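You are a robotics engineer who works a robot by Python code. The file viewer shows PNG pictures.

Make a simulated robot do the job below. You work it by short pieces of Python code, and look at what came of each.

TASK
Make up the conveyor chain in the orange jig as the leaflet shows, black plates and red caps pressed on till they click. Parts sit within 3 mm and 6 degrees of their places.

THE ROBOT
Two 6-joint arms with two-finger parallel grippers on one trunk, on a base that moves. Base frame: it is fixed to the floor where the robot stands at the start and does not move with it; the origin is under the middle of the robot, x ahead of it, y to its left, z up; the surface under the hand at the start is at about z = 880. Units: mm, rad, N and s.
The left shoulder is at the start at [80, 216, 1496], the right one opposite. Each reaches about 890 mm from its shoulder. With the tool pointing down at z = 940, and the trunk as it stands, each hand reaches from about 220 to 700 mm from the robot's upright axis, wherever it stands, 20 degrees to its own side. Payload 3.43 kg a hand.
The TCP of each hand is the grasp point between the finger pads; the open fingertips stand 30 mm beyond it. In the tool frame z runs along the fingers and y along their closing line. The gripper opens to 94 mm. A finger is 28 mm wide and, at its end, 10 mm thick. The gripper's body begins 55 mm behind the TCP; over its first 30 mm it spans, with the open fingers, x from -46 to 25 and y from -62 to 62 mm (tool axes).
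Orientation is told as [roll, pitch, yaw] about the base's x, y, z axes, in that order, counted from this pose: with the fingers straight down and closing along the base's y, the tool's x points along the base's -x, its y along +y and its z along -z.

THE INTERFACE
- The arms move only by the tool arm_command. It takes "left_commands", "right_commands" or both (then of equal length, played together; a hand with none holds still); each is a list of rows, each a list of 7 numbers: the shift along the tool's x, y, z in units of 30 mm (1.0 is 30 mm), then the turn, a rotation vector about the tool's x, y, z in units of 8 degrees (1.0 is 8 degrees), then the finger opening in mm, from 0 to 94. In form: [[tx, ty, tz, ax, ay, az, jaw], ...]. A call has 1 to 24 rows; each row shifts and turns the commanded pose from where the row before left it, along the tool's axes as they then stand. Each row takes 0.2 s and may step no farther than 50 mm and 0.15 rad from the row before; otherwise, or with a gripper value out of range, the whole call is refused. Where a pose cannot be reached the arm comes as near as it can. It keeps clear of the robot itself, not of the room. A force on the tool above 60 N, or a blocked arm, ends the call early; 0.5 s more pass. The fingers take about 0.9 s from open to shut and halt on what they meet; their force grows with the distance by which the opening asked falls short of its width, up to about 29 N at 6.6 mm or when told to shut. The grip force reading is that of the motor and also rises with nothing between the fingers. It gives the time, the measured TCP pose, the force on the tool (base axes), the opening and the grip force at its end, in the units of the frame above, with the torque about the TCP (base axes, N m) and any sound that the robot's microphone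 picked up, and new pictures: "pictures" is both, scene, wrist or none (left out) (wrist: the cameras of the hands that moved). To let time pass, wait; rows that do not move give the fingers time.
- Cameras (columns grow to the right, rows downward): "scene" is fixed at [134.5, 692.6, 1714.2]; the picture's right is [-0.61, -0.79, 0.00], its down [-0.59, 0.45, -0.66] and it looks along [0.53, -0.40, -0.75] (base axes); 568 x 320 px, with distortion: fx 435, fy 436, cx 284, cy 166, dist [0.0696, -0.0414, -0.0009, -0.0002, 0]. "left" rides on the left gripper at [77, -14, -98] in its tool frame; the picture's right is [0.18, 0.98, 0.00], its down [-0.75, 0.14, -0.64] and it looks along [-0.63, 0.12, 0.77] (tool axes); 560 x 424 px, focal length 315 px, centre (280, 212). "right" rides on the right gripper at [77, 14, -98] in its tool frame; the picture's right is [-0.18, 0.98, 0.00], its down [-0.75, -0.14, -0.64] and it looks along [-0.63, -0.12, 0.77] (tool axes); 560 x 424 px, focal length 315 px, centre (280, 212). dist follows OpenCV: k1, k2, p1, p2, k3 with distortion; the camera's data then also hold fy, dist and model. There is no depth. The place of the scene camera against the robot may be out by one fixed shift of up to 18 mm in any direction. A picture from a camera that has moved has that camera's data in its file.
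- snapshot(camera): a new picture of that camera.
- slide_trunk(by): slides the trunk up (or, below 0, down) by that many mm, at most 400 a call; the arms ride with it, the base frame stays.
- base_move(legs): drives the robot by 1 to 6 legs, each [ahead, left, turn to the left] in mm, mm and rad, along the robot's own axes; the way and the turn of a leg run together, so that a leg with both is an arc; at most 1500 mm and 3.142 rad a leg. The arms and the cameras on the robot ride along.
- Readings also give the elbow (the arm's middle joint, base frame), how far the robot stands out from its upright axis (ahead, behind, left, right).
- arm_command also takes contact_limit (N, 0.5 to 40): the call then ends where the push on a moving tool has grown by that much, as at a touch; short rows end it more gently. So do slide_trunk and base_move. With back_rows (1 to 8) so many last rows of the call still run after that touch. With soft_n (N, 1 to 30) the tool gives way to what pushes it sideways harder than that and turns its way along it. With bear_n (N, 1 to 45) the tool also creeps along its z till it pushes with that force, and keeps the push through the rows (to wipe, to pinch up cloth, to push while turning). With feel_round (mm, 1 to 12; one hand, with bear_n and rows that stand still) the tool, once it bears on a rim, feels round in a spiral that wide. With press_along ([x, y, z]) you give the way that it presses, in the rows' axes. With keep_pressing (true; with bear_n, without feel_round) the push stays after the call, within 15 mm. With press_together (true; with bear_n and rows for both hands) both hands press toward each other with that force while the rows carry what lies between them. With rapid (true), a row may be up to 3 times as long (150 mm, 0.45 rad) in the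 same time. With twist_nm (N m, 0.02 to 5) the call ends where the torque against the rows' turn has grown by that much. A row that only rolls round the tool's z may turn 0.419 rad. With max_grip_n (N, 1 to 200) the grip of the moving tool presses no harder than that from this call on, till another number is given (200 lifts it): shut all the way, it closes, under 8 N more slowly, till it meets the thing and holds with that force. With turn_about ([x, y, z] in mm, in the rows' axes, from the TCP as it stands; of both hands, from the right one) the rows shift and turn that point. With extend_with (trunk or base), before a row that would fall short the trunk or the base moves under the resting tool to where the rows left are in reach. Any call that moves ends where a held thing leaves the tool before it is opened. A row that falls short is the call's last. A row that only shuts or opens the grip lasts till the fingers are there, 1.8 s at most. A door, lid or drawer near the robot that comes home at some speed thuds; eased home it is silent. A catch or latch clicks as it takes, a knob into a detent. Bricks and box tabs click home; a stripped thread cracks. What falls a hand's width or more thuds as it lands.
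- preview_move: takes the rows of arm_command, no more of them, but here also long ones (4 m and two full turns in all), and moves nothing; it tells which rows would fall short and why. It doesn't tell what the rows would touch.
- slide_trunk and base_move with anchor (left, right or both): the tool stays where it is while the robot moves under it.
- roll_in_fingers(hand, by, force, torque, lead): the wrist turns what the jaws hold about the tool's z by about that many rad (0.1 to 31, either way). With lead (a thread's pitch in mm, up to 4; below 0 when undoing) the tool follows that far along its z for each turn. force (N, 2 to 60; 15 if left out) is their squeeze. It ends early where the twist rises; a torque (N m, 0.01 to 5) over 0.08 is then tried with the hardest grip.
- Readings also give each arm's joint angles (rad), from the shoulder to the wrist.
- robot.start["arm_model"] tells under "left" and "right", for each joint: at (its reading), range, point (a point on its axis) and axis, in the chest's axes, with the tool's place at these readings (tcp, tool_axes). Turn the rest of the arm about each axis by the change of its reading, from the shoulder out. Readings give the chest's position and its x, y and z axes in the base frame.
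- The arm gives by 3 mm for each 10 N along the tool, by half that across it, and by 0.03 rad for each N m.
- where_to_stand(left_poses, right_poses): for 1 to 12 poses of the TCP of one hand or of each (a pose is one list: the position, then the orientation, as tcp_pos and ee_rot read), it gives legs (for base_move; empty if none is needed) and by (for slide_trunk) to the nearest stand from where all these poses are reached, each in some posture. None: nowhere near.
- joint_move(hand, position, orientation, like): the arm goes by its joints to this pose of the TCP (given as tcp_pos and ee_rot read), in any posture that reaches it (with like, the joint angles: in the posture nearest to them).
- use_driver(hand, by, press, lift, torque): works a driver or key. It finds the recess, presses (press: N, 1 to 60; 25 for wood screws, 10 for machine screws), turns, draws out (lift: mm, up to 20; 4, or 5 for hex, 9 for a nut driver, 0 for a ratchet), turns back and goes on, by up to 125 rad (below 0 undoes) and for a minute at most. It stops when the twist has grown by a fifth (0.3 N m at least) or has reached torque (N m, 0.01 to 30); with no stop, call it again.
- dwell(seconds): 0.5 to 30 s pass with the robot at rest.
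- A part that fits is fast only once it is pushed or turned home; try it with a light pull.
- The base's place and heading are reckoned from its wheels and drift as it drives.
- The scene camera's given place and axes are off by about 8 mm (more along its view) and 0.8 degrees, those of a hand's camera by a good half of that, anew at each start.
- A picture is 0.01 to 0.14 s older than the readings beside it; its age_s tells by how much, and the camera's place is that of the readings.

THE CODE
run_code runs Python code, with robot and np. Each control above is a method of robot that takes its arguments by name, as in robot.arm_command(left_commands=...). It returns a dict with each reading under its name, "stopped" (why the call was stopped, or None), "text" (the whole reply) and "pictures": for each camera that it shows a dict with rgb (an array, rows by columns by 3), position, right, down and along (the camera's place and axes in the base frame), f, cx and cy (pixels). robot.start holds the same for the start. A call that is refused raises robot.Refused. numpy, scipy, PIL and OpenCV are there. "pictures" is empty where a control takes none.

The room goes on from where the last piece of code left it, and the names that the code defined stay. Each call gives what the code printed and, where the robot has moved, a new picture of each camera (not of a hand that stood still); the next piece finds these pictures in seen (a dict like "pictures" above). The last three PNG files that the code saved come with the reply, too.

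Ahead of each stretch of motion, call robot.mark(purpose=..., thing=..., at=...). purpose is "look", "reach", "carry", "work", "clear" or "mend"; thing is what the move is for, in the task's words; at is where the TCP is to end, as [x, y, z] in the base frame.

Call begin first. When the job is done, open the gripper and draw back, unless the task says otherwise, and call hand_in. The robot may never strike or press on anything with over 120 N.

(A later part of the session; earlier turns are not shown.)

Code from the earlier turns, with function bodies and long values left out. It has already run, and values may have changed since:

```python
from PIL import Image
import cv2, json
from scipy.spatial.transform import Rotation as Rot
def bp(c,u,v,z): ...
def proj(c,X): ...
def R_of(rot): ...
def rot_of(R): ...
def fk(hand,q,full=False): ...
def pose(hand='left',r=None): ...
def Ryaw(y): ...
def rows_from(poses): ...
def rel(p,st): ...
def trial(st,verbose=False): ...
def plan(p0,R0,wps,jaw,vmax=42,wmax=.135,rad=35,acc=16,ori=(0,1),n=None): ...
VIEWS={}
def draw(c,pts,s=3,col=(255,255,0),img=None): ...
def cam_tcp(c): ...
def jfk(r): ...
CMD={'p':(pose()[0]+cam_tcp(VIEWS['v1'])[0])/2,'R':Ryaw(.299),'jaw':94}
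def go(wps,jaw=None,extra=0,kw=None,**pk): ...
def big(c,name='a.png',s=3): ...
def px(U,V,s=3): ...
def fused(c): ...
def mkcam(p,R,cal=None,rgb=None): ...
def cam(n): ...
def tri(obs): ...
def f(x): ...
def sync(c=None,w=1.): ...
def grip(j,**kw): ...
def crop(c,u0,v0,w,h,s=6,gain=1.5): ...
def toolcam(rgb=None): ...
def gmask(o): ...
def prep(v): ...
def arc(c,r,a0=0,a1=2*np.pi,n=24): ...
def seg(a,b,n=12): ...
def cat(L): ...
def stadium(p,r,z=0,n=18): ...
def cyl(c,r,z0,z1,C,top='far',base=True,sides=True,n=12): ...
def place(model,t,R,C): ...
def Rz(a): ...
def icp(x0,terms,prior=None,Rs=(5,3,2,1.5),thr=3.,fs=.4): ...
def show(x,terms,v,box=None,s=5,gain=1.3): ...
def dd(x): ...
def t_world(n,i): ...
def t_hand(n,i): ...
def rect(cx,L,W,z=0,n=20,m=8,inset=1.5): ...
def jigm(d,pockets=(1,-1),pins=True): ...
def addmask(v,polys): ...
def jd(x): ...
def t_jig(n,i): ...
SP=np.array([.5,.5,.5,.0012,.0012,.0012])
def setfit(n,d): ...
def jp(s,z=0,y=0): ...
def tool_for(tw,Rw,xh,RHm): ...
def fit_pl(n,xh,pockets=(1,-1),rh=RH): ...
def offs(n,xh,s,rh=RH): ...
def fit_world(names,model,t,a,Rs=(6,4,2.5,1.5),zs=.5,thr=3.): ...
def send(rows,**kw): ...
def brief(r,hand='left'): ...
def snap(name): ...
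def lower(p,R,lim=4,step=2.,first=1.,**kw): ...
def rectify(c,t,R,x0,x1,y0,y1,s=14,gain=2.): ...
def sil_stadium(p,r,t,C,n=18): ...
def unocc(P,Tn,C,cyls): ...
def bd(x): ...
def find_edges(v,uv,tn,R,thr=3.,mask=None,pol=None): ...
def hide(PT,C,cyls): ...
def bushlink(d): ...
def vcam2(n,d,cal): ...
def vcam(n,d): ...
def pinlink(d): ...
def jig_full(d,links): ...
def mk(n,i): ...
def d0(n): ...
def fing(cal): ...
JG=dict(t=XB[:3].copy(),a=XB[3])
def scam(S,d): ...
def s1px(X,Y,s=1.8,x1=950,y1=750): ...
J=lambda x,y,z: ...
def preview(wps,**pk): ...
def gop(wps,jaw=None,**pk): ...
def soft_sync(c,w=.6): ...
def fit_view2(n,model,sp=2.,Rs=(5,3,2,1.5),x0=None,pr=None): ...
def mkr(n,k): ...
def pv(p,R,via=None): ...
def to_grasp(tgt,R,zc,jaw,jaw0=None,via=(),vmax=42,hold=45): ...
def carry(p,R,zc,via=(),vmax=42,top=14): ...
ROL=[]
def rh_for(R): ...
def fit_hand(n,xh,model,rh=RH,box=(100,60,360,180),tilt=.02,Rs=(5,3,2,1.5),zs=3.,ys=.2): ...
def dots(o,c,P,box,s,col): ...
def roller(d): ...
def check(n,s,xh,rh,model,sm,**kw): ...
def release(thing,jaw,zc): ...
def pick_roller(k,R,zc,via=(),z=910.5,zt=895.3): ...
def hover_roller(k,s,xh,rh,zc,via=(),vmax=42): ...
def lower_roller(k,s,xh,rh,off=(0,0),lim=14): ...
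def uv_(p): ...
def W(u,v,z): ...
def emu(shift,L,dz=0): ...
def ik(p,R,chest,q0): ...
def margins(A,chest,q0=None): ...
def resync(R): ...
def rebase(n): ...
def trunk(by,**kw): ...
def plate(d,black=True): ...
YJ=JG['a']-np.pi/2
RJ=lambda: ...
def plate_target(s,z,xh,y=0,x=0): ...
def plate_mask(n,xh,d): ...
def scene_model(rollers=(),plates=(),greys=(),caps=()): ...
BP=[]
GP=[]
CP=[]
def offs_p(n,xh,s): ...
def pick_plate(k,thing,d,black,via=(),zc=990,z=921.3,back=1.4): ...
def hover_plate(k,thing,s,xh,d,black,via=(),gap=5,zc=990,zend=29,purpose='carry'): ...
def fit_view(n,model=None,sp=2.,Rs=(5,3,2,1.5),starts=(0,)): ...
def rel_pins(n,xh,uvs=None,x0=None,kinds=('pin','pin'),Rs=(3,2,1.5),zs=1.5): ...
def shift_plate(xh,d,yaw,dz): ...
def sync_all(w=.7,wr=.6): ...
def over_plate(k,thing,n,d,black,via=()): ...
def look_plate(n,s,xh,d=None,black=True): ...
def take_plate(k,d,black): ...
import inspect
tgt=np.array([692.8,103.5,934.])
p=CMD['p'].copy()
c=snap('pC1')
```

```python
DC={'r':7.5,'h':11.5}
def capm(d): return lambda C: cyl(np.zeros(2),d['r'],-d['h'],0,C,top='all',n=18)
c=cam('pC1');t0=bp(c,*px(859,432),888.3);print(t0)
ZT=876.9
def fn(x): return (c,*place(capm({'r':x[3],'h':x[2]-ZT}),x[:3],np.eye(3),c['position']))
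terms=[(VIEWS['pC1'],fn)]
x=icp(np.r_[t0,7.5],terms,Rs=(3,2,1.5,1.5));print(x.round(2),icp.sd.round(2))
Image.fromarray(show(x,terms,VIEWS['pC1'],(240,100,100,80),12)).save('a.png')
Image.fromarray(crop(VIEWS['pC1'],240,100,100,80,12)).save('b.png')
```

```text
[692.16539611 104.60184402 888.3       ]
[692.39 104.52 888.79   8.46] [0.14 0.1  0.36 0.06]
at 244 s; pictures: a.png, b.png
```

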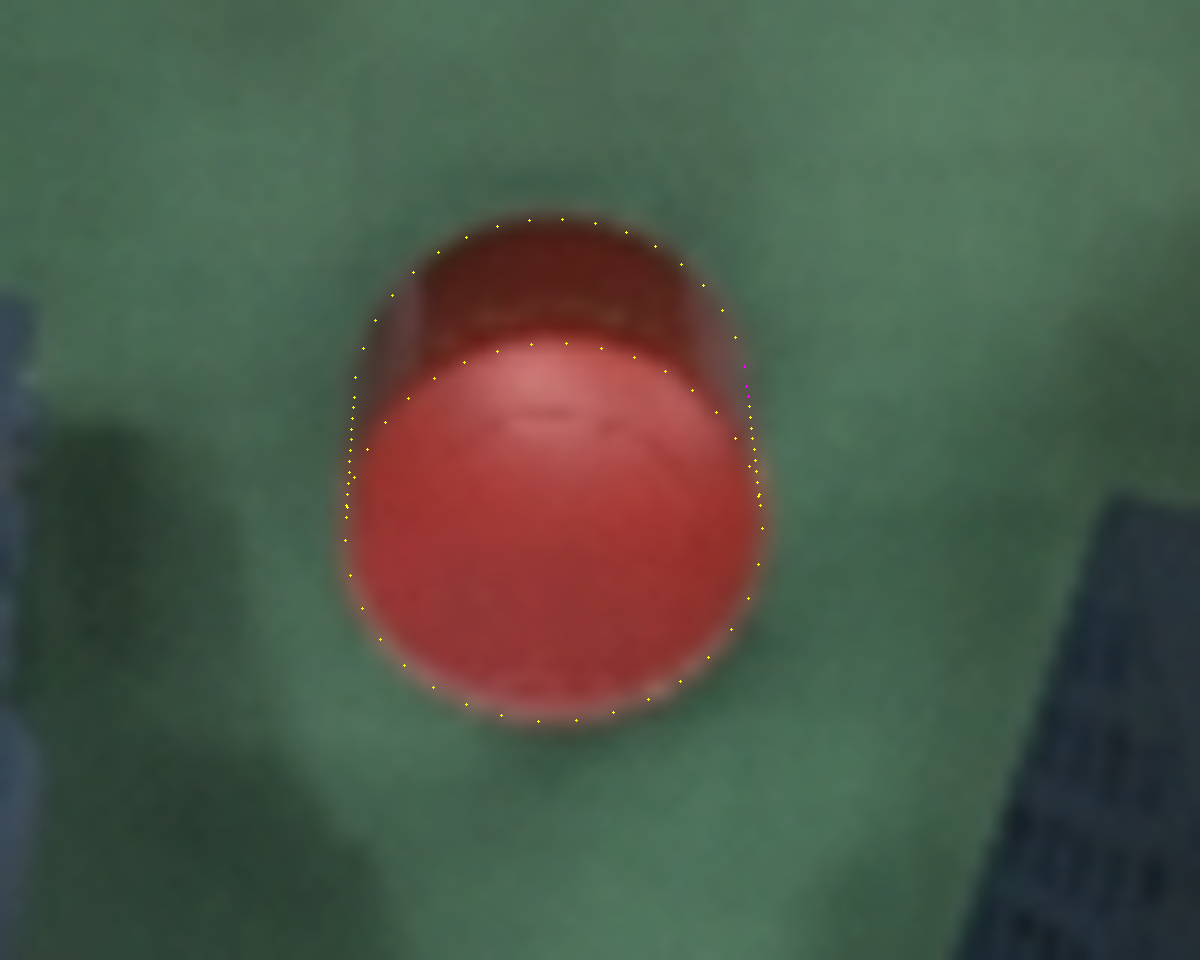

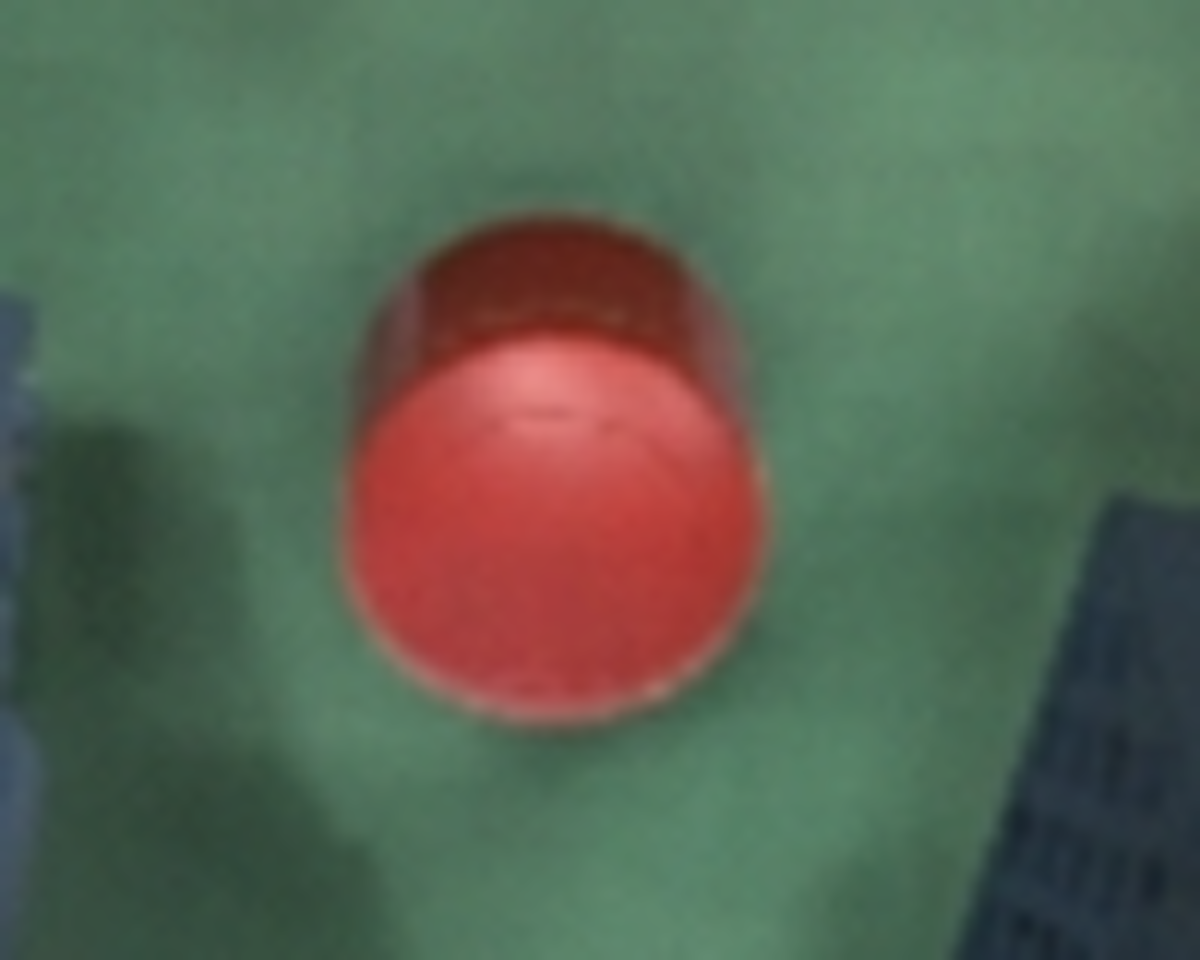

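```python
DC={'r':8.46,'h':11.9}
sync_all(.6,.4);soft_sync(VIEWS['pC1'],.5)
tgt=np.array([x[0],x[1],912.3])
r=go([[tgt[0],tgt[1],926],(tgt,Ryaw(YJ))],jaw=30,vmax=9,acc=4,rad=4,ori=(0,.5),extra=0)
c=snap('qC1');big(c)
```

```text
t 244.9 stop None pos [692.3, 103.0, 912.7] rot [-0.004, 0.002, 0.307] F [-0.3, 0.1, 0.7] T [-0.03, 0.03, 0.02] open 29.4 grip 0.0 chest z 1495.9
   qC1 fused [692.2 103.4 913.1] [-0.0032  0.0013  0.3062] -cmd [-0.2 -1.1  0.8] -raw [-0.3 -1.2  1.3]
at 245 s; pictures: scene, left, a.png
```

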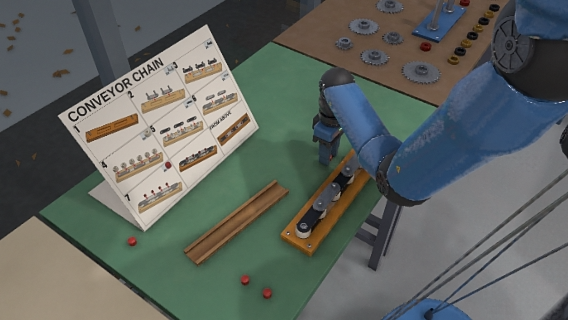

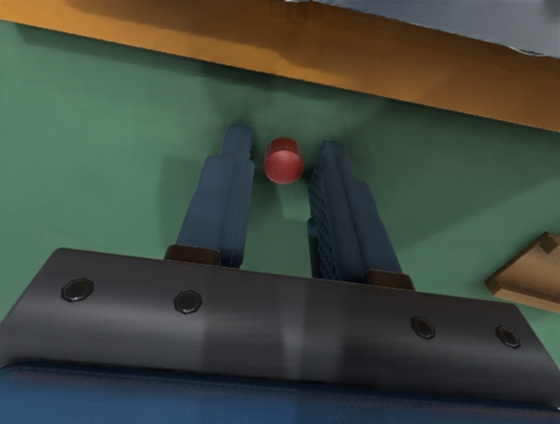

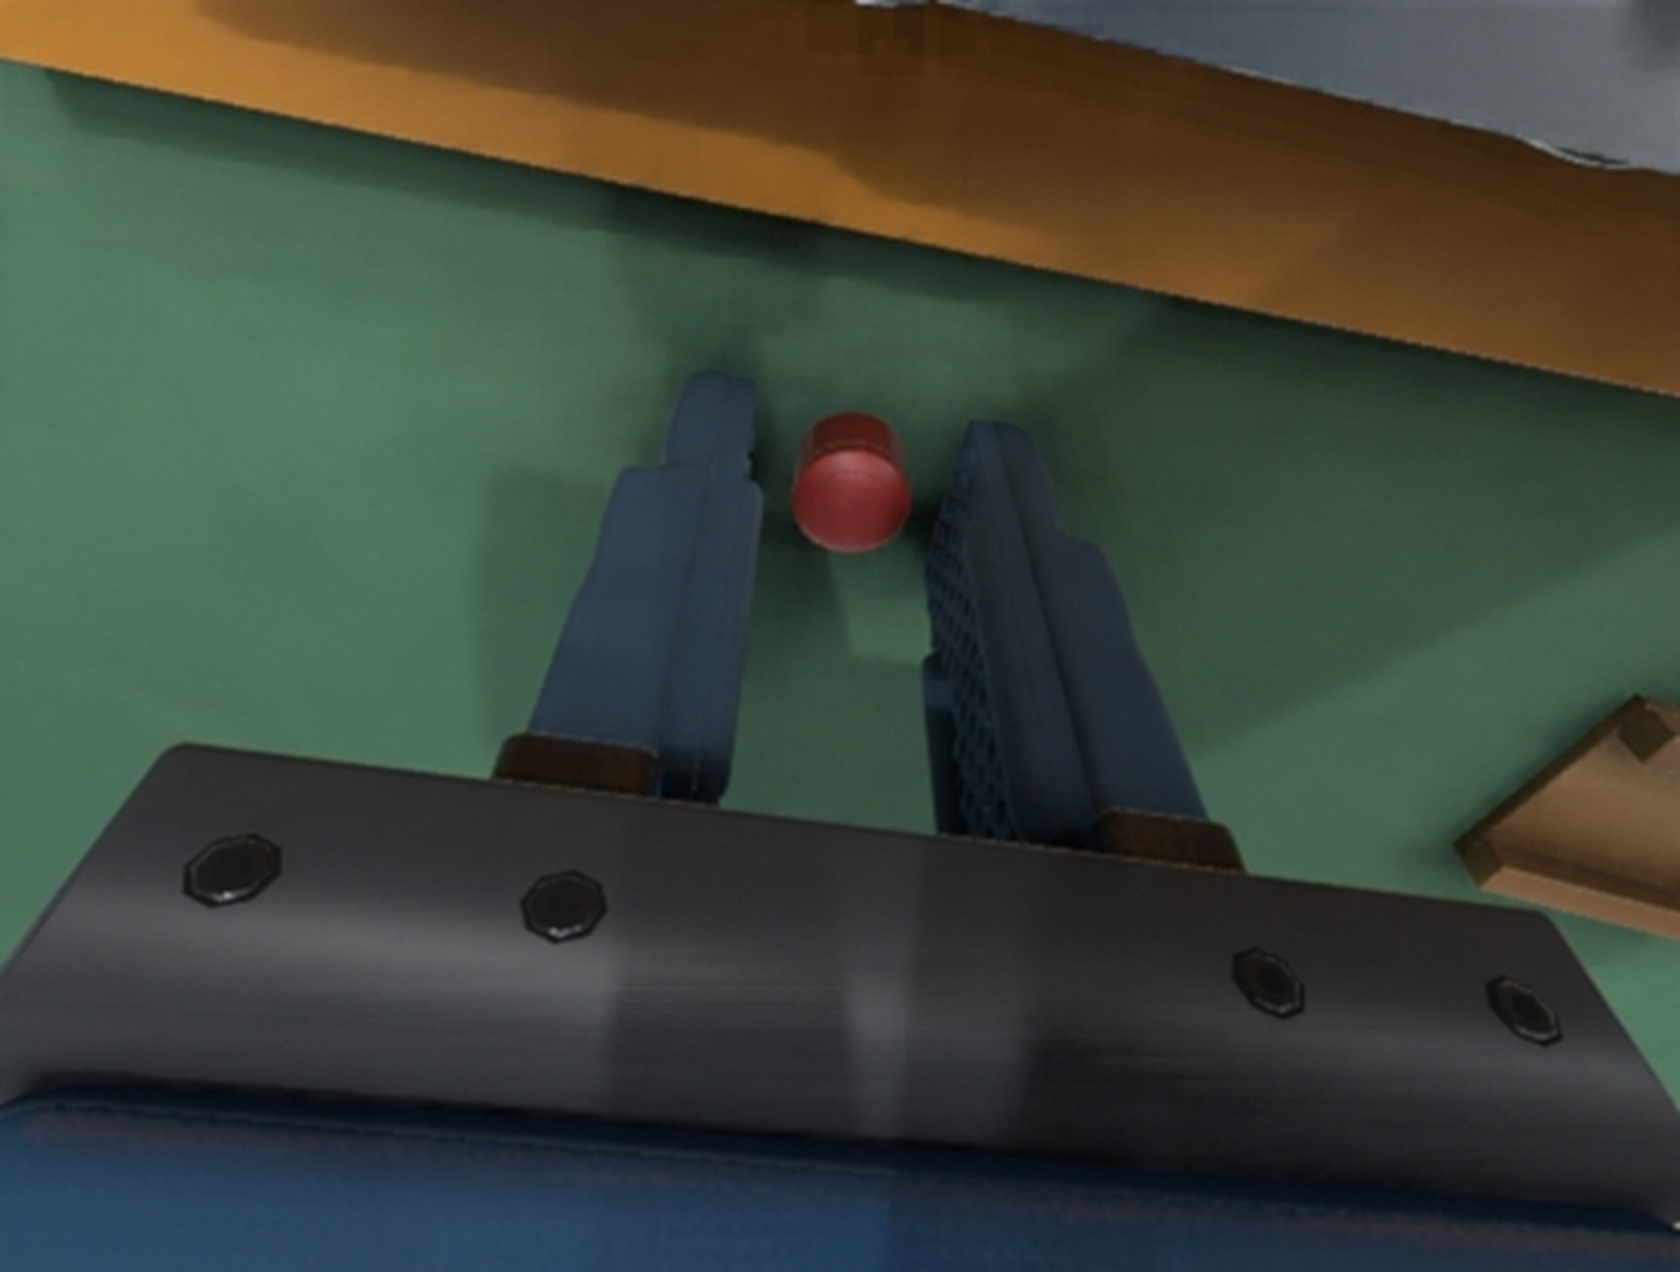

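```python
sync_all(.6,.3);print(CMD['p'])
p=CMD['p']+[0,0,-.9]
A=[(CMD['p'],CMD['R'],30),(p,CMD['R'],24),(p,CMD['R'],0)]
r=send(rows_from(A));CMD['p']=p;CMD['jaw']=0
c=snap('gC1')
RC=rh_for(CMD['R']);capM=capm(DC)
xh,o=fit_hand('gC1',np.array([0,0,23.5,0,0,0.]),capM,rh=RC,box=(230,110,110,100),ys=.001,zs=1.)
Image.fromarray(cv2.resize(o,None,fx=2.5,fy=2.5)).save('b.png');big(c)
```

```text
[692.27581899 103.9386276  912.80252053]
t 245.8 stop None pos [691.3, 103.6, 911.6] rot [-0.004, 0.002, 0.307] F [0.2, 0.4, 0.6] T [0.01, 0.0, -0.02] open 15.7 grip 28.9 chest z 1495.9
   gC1 fused [691.3 104.3 911.5] [-0.0027  0.0015  0.3075] -cmd [-0.9  0.4 -0.4] -raw [-1.2 -0.3  0.7]
in hand [-0.756, 0.493, 22.839, -0.001, -0.009, 0.0] [0.448 0.227 0.822 0.017 0.011 0.001]
at 246 s; pictures: scene, left, b.png, a.png
```

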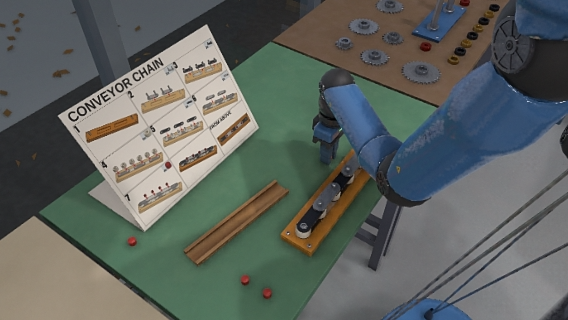

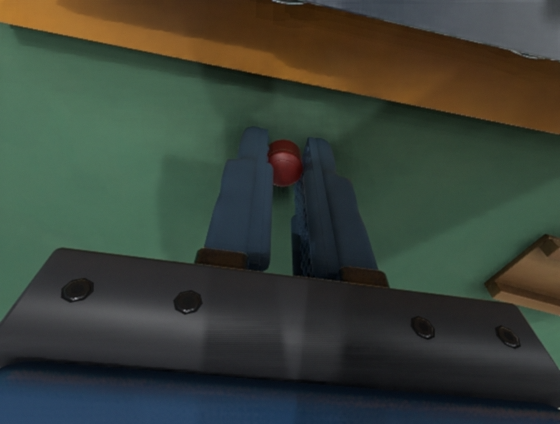

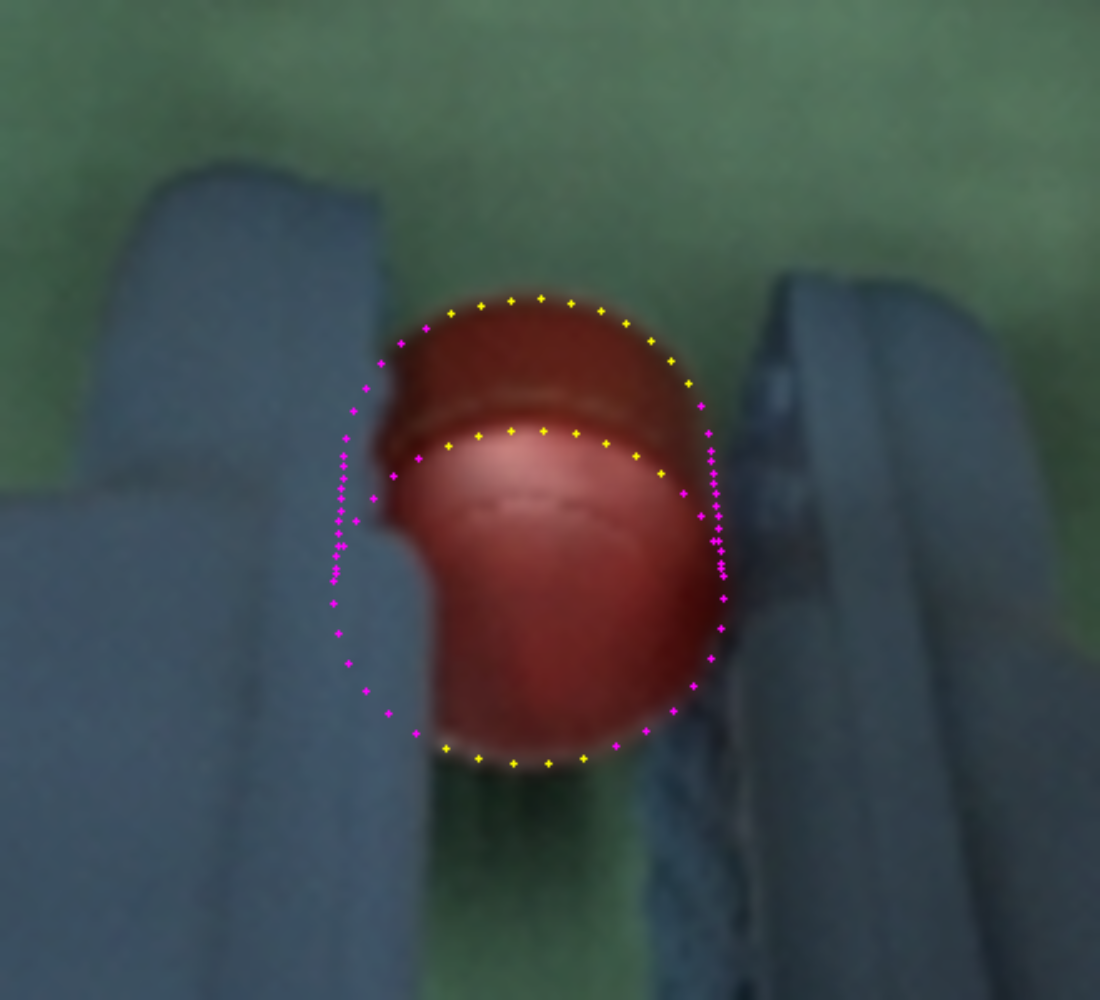

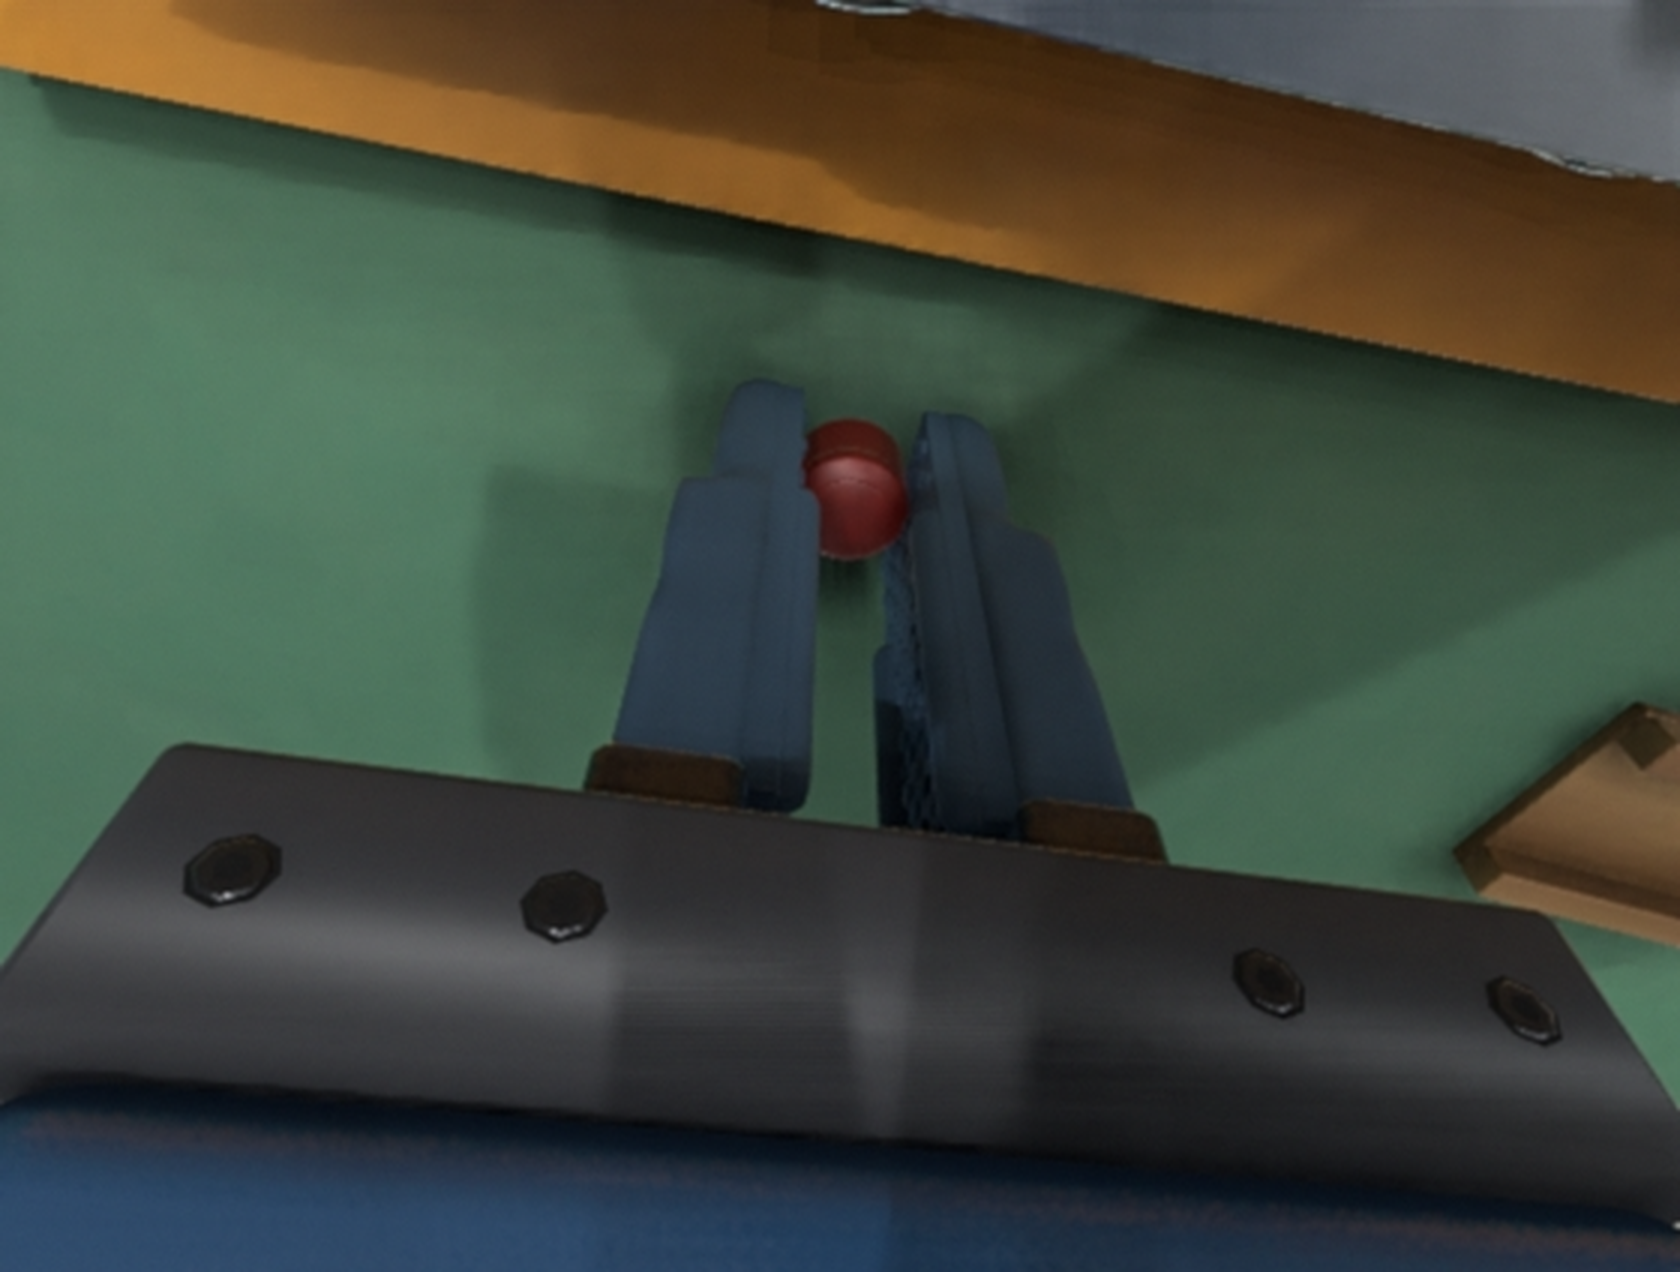

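```python
sync_all(.6,.3)
def cap_pose(s,xh,zb,R):
    # TCP pose that puts the cap's bottom centre at jig height zb over pin s
    b=xh[:3]+Rot.from_rotvec(xh[3:]).as_matrix()@np.array([0,0,DC['h']])
    return jp(s,zb)-R@b
xh0=xh.copy();xh0[3:]=0
R=Ryaw(YJ);p=cap_pose(-1.5,xh0,44+6.5,R);print(p)
robot.mark(purpose='carry',thing='first red cap',at=[float(p[0]),float(p[1]),float(p[2]-16.5)])
q=CMD['p'].copy()
r=gop([[q[0],q[1],992],[p[0],p[1],992],(p,R)],rad=22,ori=(0,.8),acc=9,vmax=30)
SM=scene_model(ROL,BP,GP,CP)
xh,o1,o2=check('hC1',-1.5,xh,RC,capM,SM,box=(230,100,110,100),ys=.001,zs=.5,tilt=.01)
Image.fromarray(cv2.resize(o1,None,fx=2.5,fy=2.5)).save('b.png');Image.fromarray(o2).save('c.png');big(VIEWS['hC1'])
```

```text
[619.78755616  65.08414963 980.76914236]
t 247.9 stop None pos [618.3, 64.9, 980.9] rot [-0.002, 0.004, 0.307] F [-0.1, 0.5, 0.3] T [0.02, 0.01, 0.03] open 15.7 grip 29.1 chest z 1495.9
   hC1 fused [618.8  65.5 981.1] [-0.0015  0.0023  0.3068] -cmd [-1.   0.4  0.3] -raw [-1.8  0.4  1.4]
in hand [-0.779, 0.494, 22.814, 0.0, 0.001, -0.0] [0.274 0.203 0.489 0.01  0.008 0.001]
view corr [ 0.1451 -2.3073 -0.085  -0.0026  0.0023  0.0022] [0.0942 0.1412 0.0928 0.0011 0.0011 0.0005]
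part in jig frame [-1.61  1.5  62.66] [0.0059 0.0026 0.0016]
at 248 s; pictures: scene, left, b.png, c.png, a.png
```

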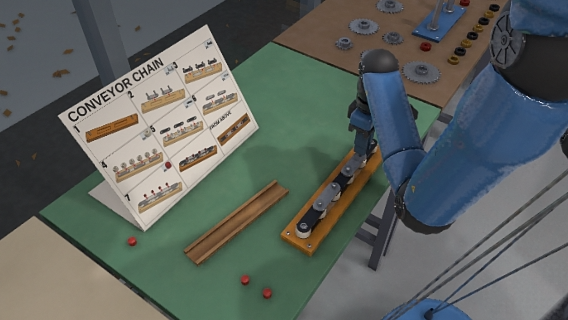

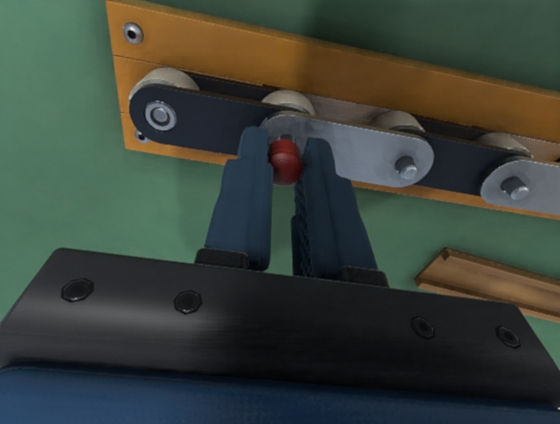

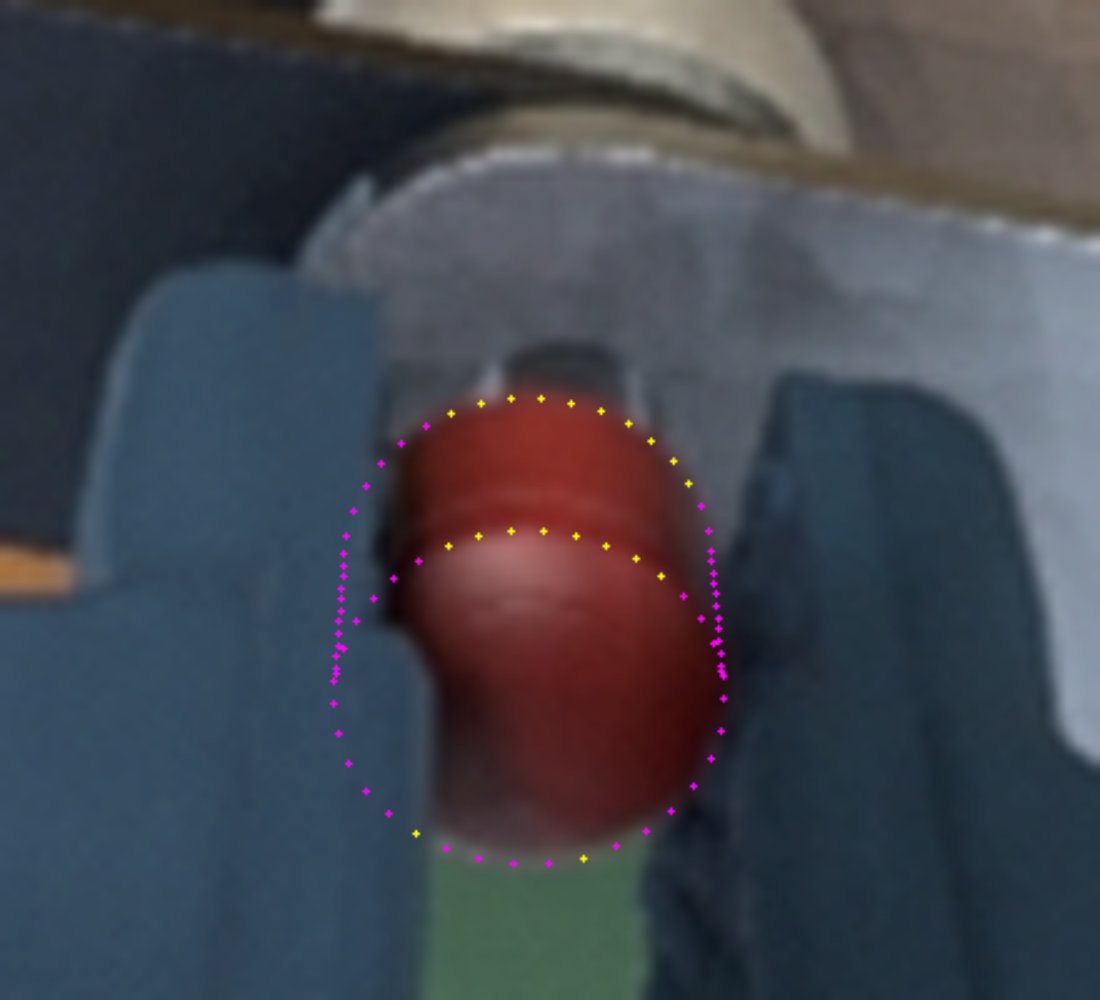

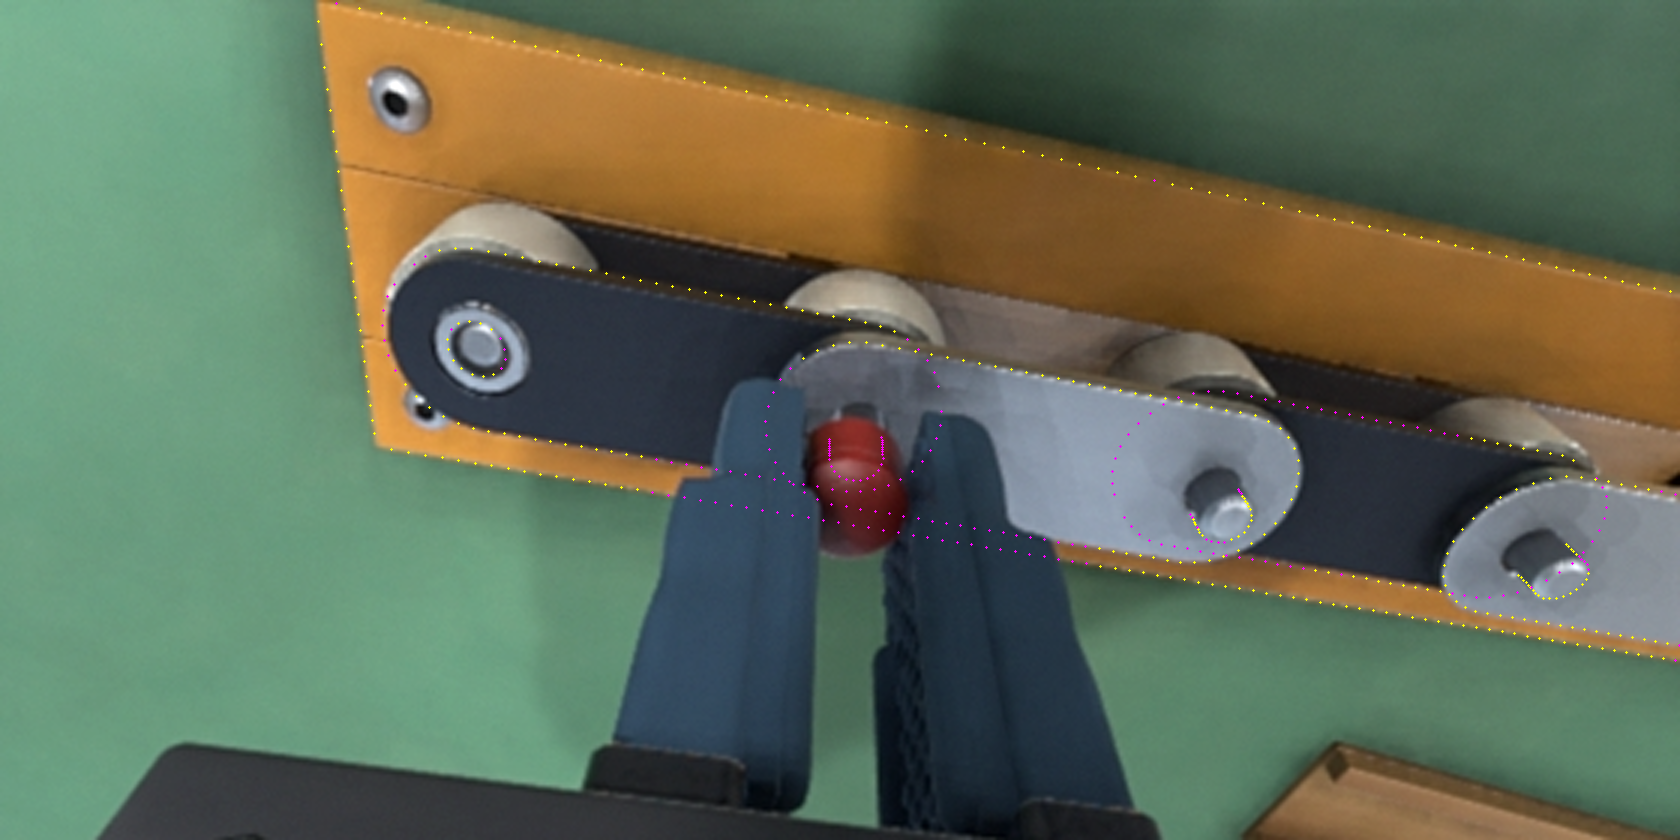

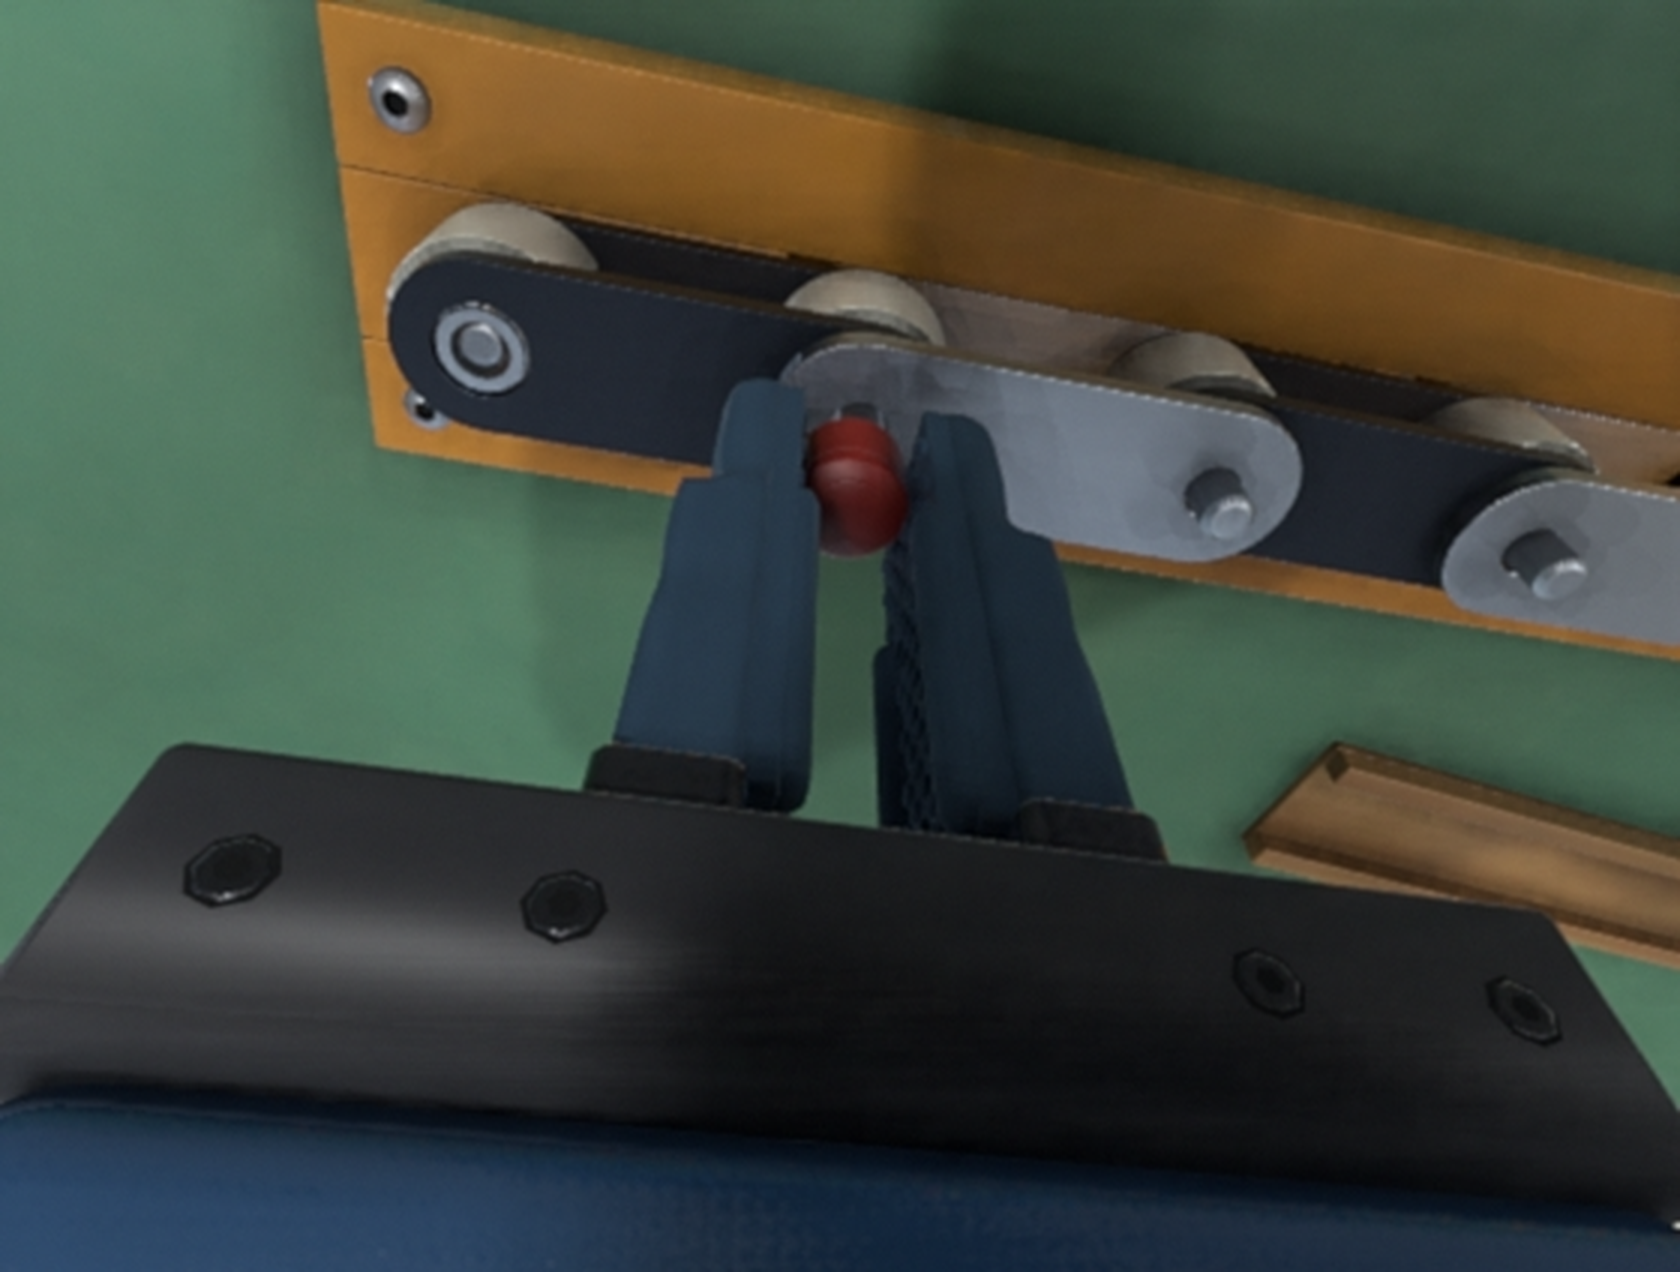

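```python
def cap_off(n,xh,s):
    p,R=VIEWS[n]['fit'];J=Rz(JG['a'])
    b=xh[:3]+np.array([0,0,DC['h']])
    return J.T@(p+R@b-jp(s))
e=cap_off('hC1',xh,-1.5);print(e)
J=Rz(JG['a'])
p=CMD['p']+J@np.array([.1-e[0],-.1-e[1],46.5-e[2]])
r=go([(p,CMD['R'])],vmax=3,acc=2,extra=1)
xh,o1,o2=check('iC1',-1.5,xh,RC,capM,SM,box=(230,100,110,100),ys=.001,zs=.3,tilt=.01);print(cap_off('iC1',xh,-1.5))
Image.fromarray(cv2.resize(o1,None,fx=2.5,fy=2.5)).save('b.png');Image.fromarray(o2).save('c.png')
```

```text
[-1.6443792   1.5607947  50.75531146]
t 249.0 stop None pos [619.4, 66.9, 976.8] rot [-0.004, 0.002, 0.307] F [-0.1, -0.7, -0.8] T [0.01, 0.01, 0.01] open 15.7 grip 28.8 chest z 1495.9
   iC1 fused [619.9  67.1 976.2] [-0.0032  0.0017  0.3067] -cmd [-0.9 -0.1 -0.3] -raw [-1.7 -0.1  0.8]
in hand [-0.756, 0.387, 22.819, 0.001, 0.001, -0.0] [0.185 0.223 0.299 0.01  0.009 0.001]
view corr [ 0.5641 -1.5094 -0.152  -0.0018  0.0028  0.0021] [0.0883 0.138  0.0859 0.0011 0.0011 0.0006]
part in jig frame [ 0.09 -0.72 57.74] [0.0057 0.0038 0.0014]
[ 0.04141386 -0.66670588 45.83569138]
at 249 s; pictures: scene, left, b.png, c.png
```

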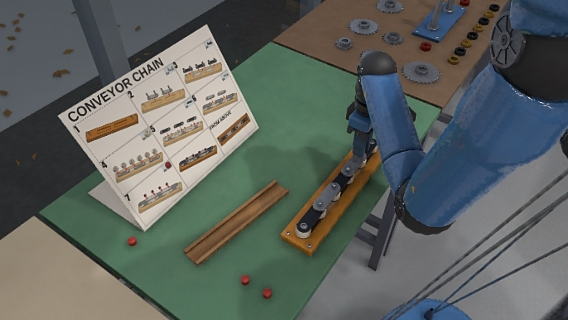

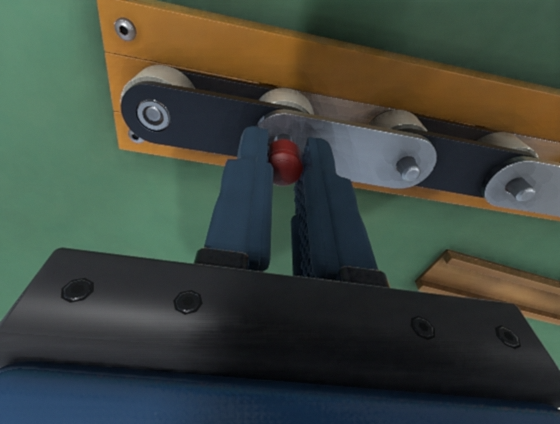

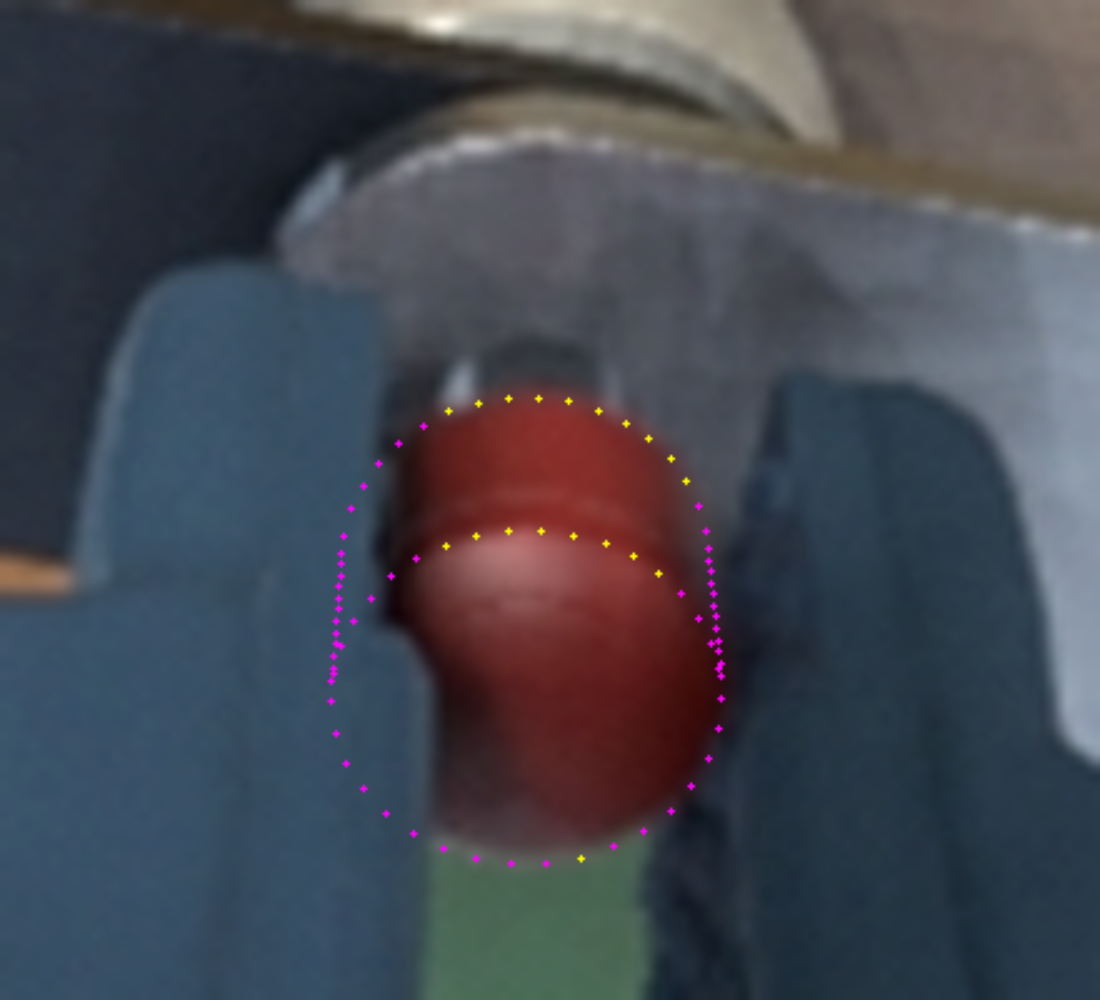

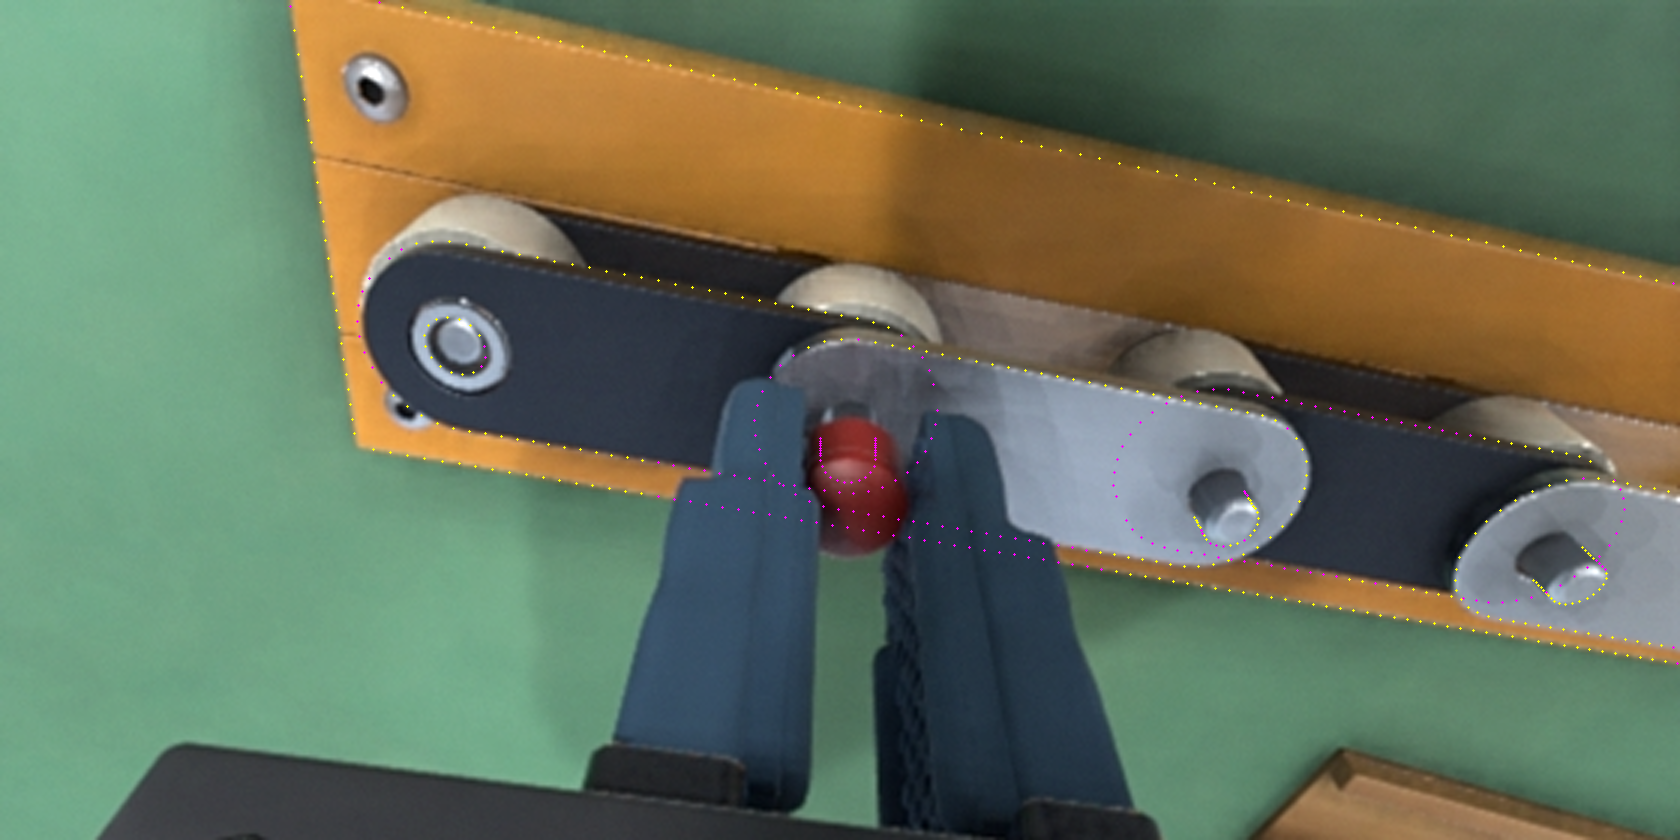

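```python
e=cap_off('iC1',xh,-1.5)
p=CMD['p']+J@np.array([.1-e[0],-.2-e[1],34-e[2]-3.5])
robot.mark(purpose='work',thing='first red cap',at=[float(p[0]),float(p[1]),float(p[2]+3.5)])
r=lower(p,CMD['R'],14,step=2,first=.8)
xh2,o1,o2=check('jC1',-1.5,xh,RC,capM,SM,box=(230,100,110,100),ys=.001,zs=1,tilt=.03);print(cap_off('jC1',xh2,-1.5))
Image.fromarray(cv2.resize(o1,None,fx=2.5,fy=2.5)).save('b.png');Image.fromarray(o2).save('c.png')
```

```text
t 251.2 stop None pos [620.5, 67.5, 965.0] rot [-0.004, 0.002, 0.307] F [-2.2, 3.1, 10.5] T [0.08, 0.1, -0.02] open 15.7 grip 29.2 chest z 1495.0
   >> heard: snap
   jC1 fused [620.1  67.4 964.8] [-0.0032  0.0009  0.3082] -cmd [-0.3  0.3  3.6] -raw [-1.1  0.2  4.7]
in hand [-0.799, 0.476, 22.912, 0.001, 0.001, -0.0] [0.523 0.26  0.986 0.023 0.013 0.001]
view corr [ 0.0287 -1.8361  0.5419 -0.0019  0.0022  0.0007] [0.0783 0.1291 0.0776 0.001  0.001  0.0006]
part in jig frame [ 0.28 -0.43 46.87] [0.004  0.0045 0.0016]
[ 0.22643236 -0.38859177 34.97203266]
at 251 s; pictures: scene, left, b.png, c.png
```

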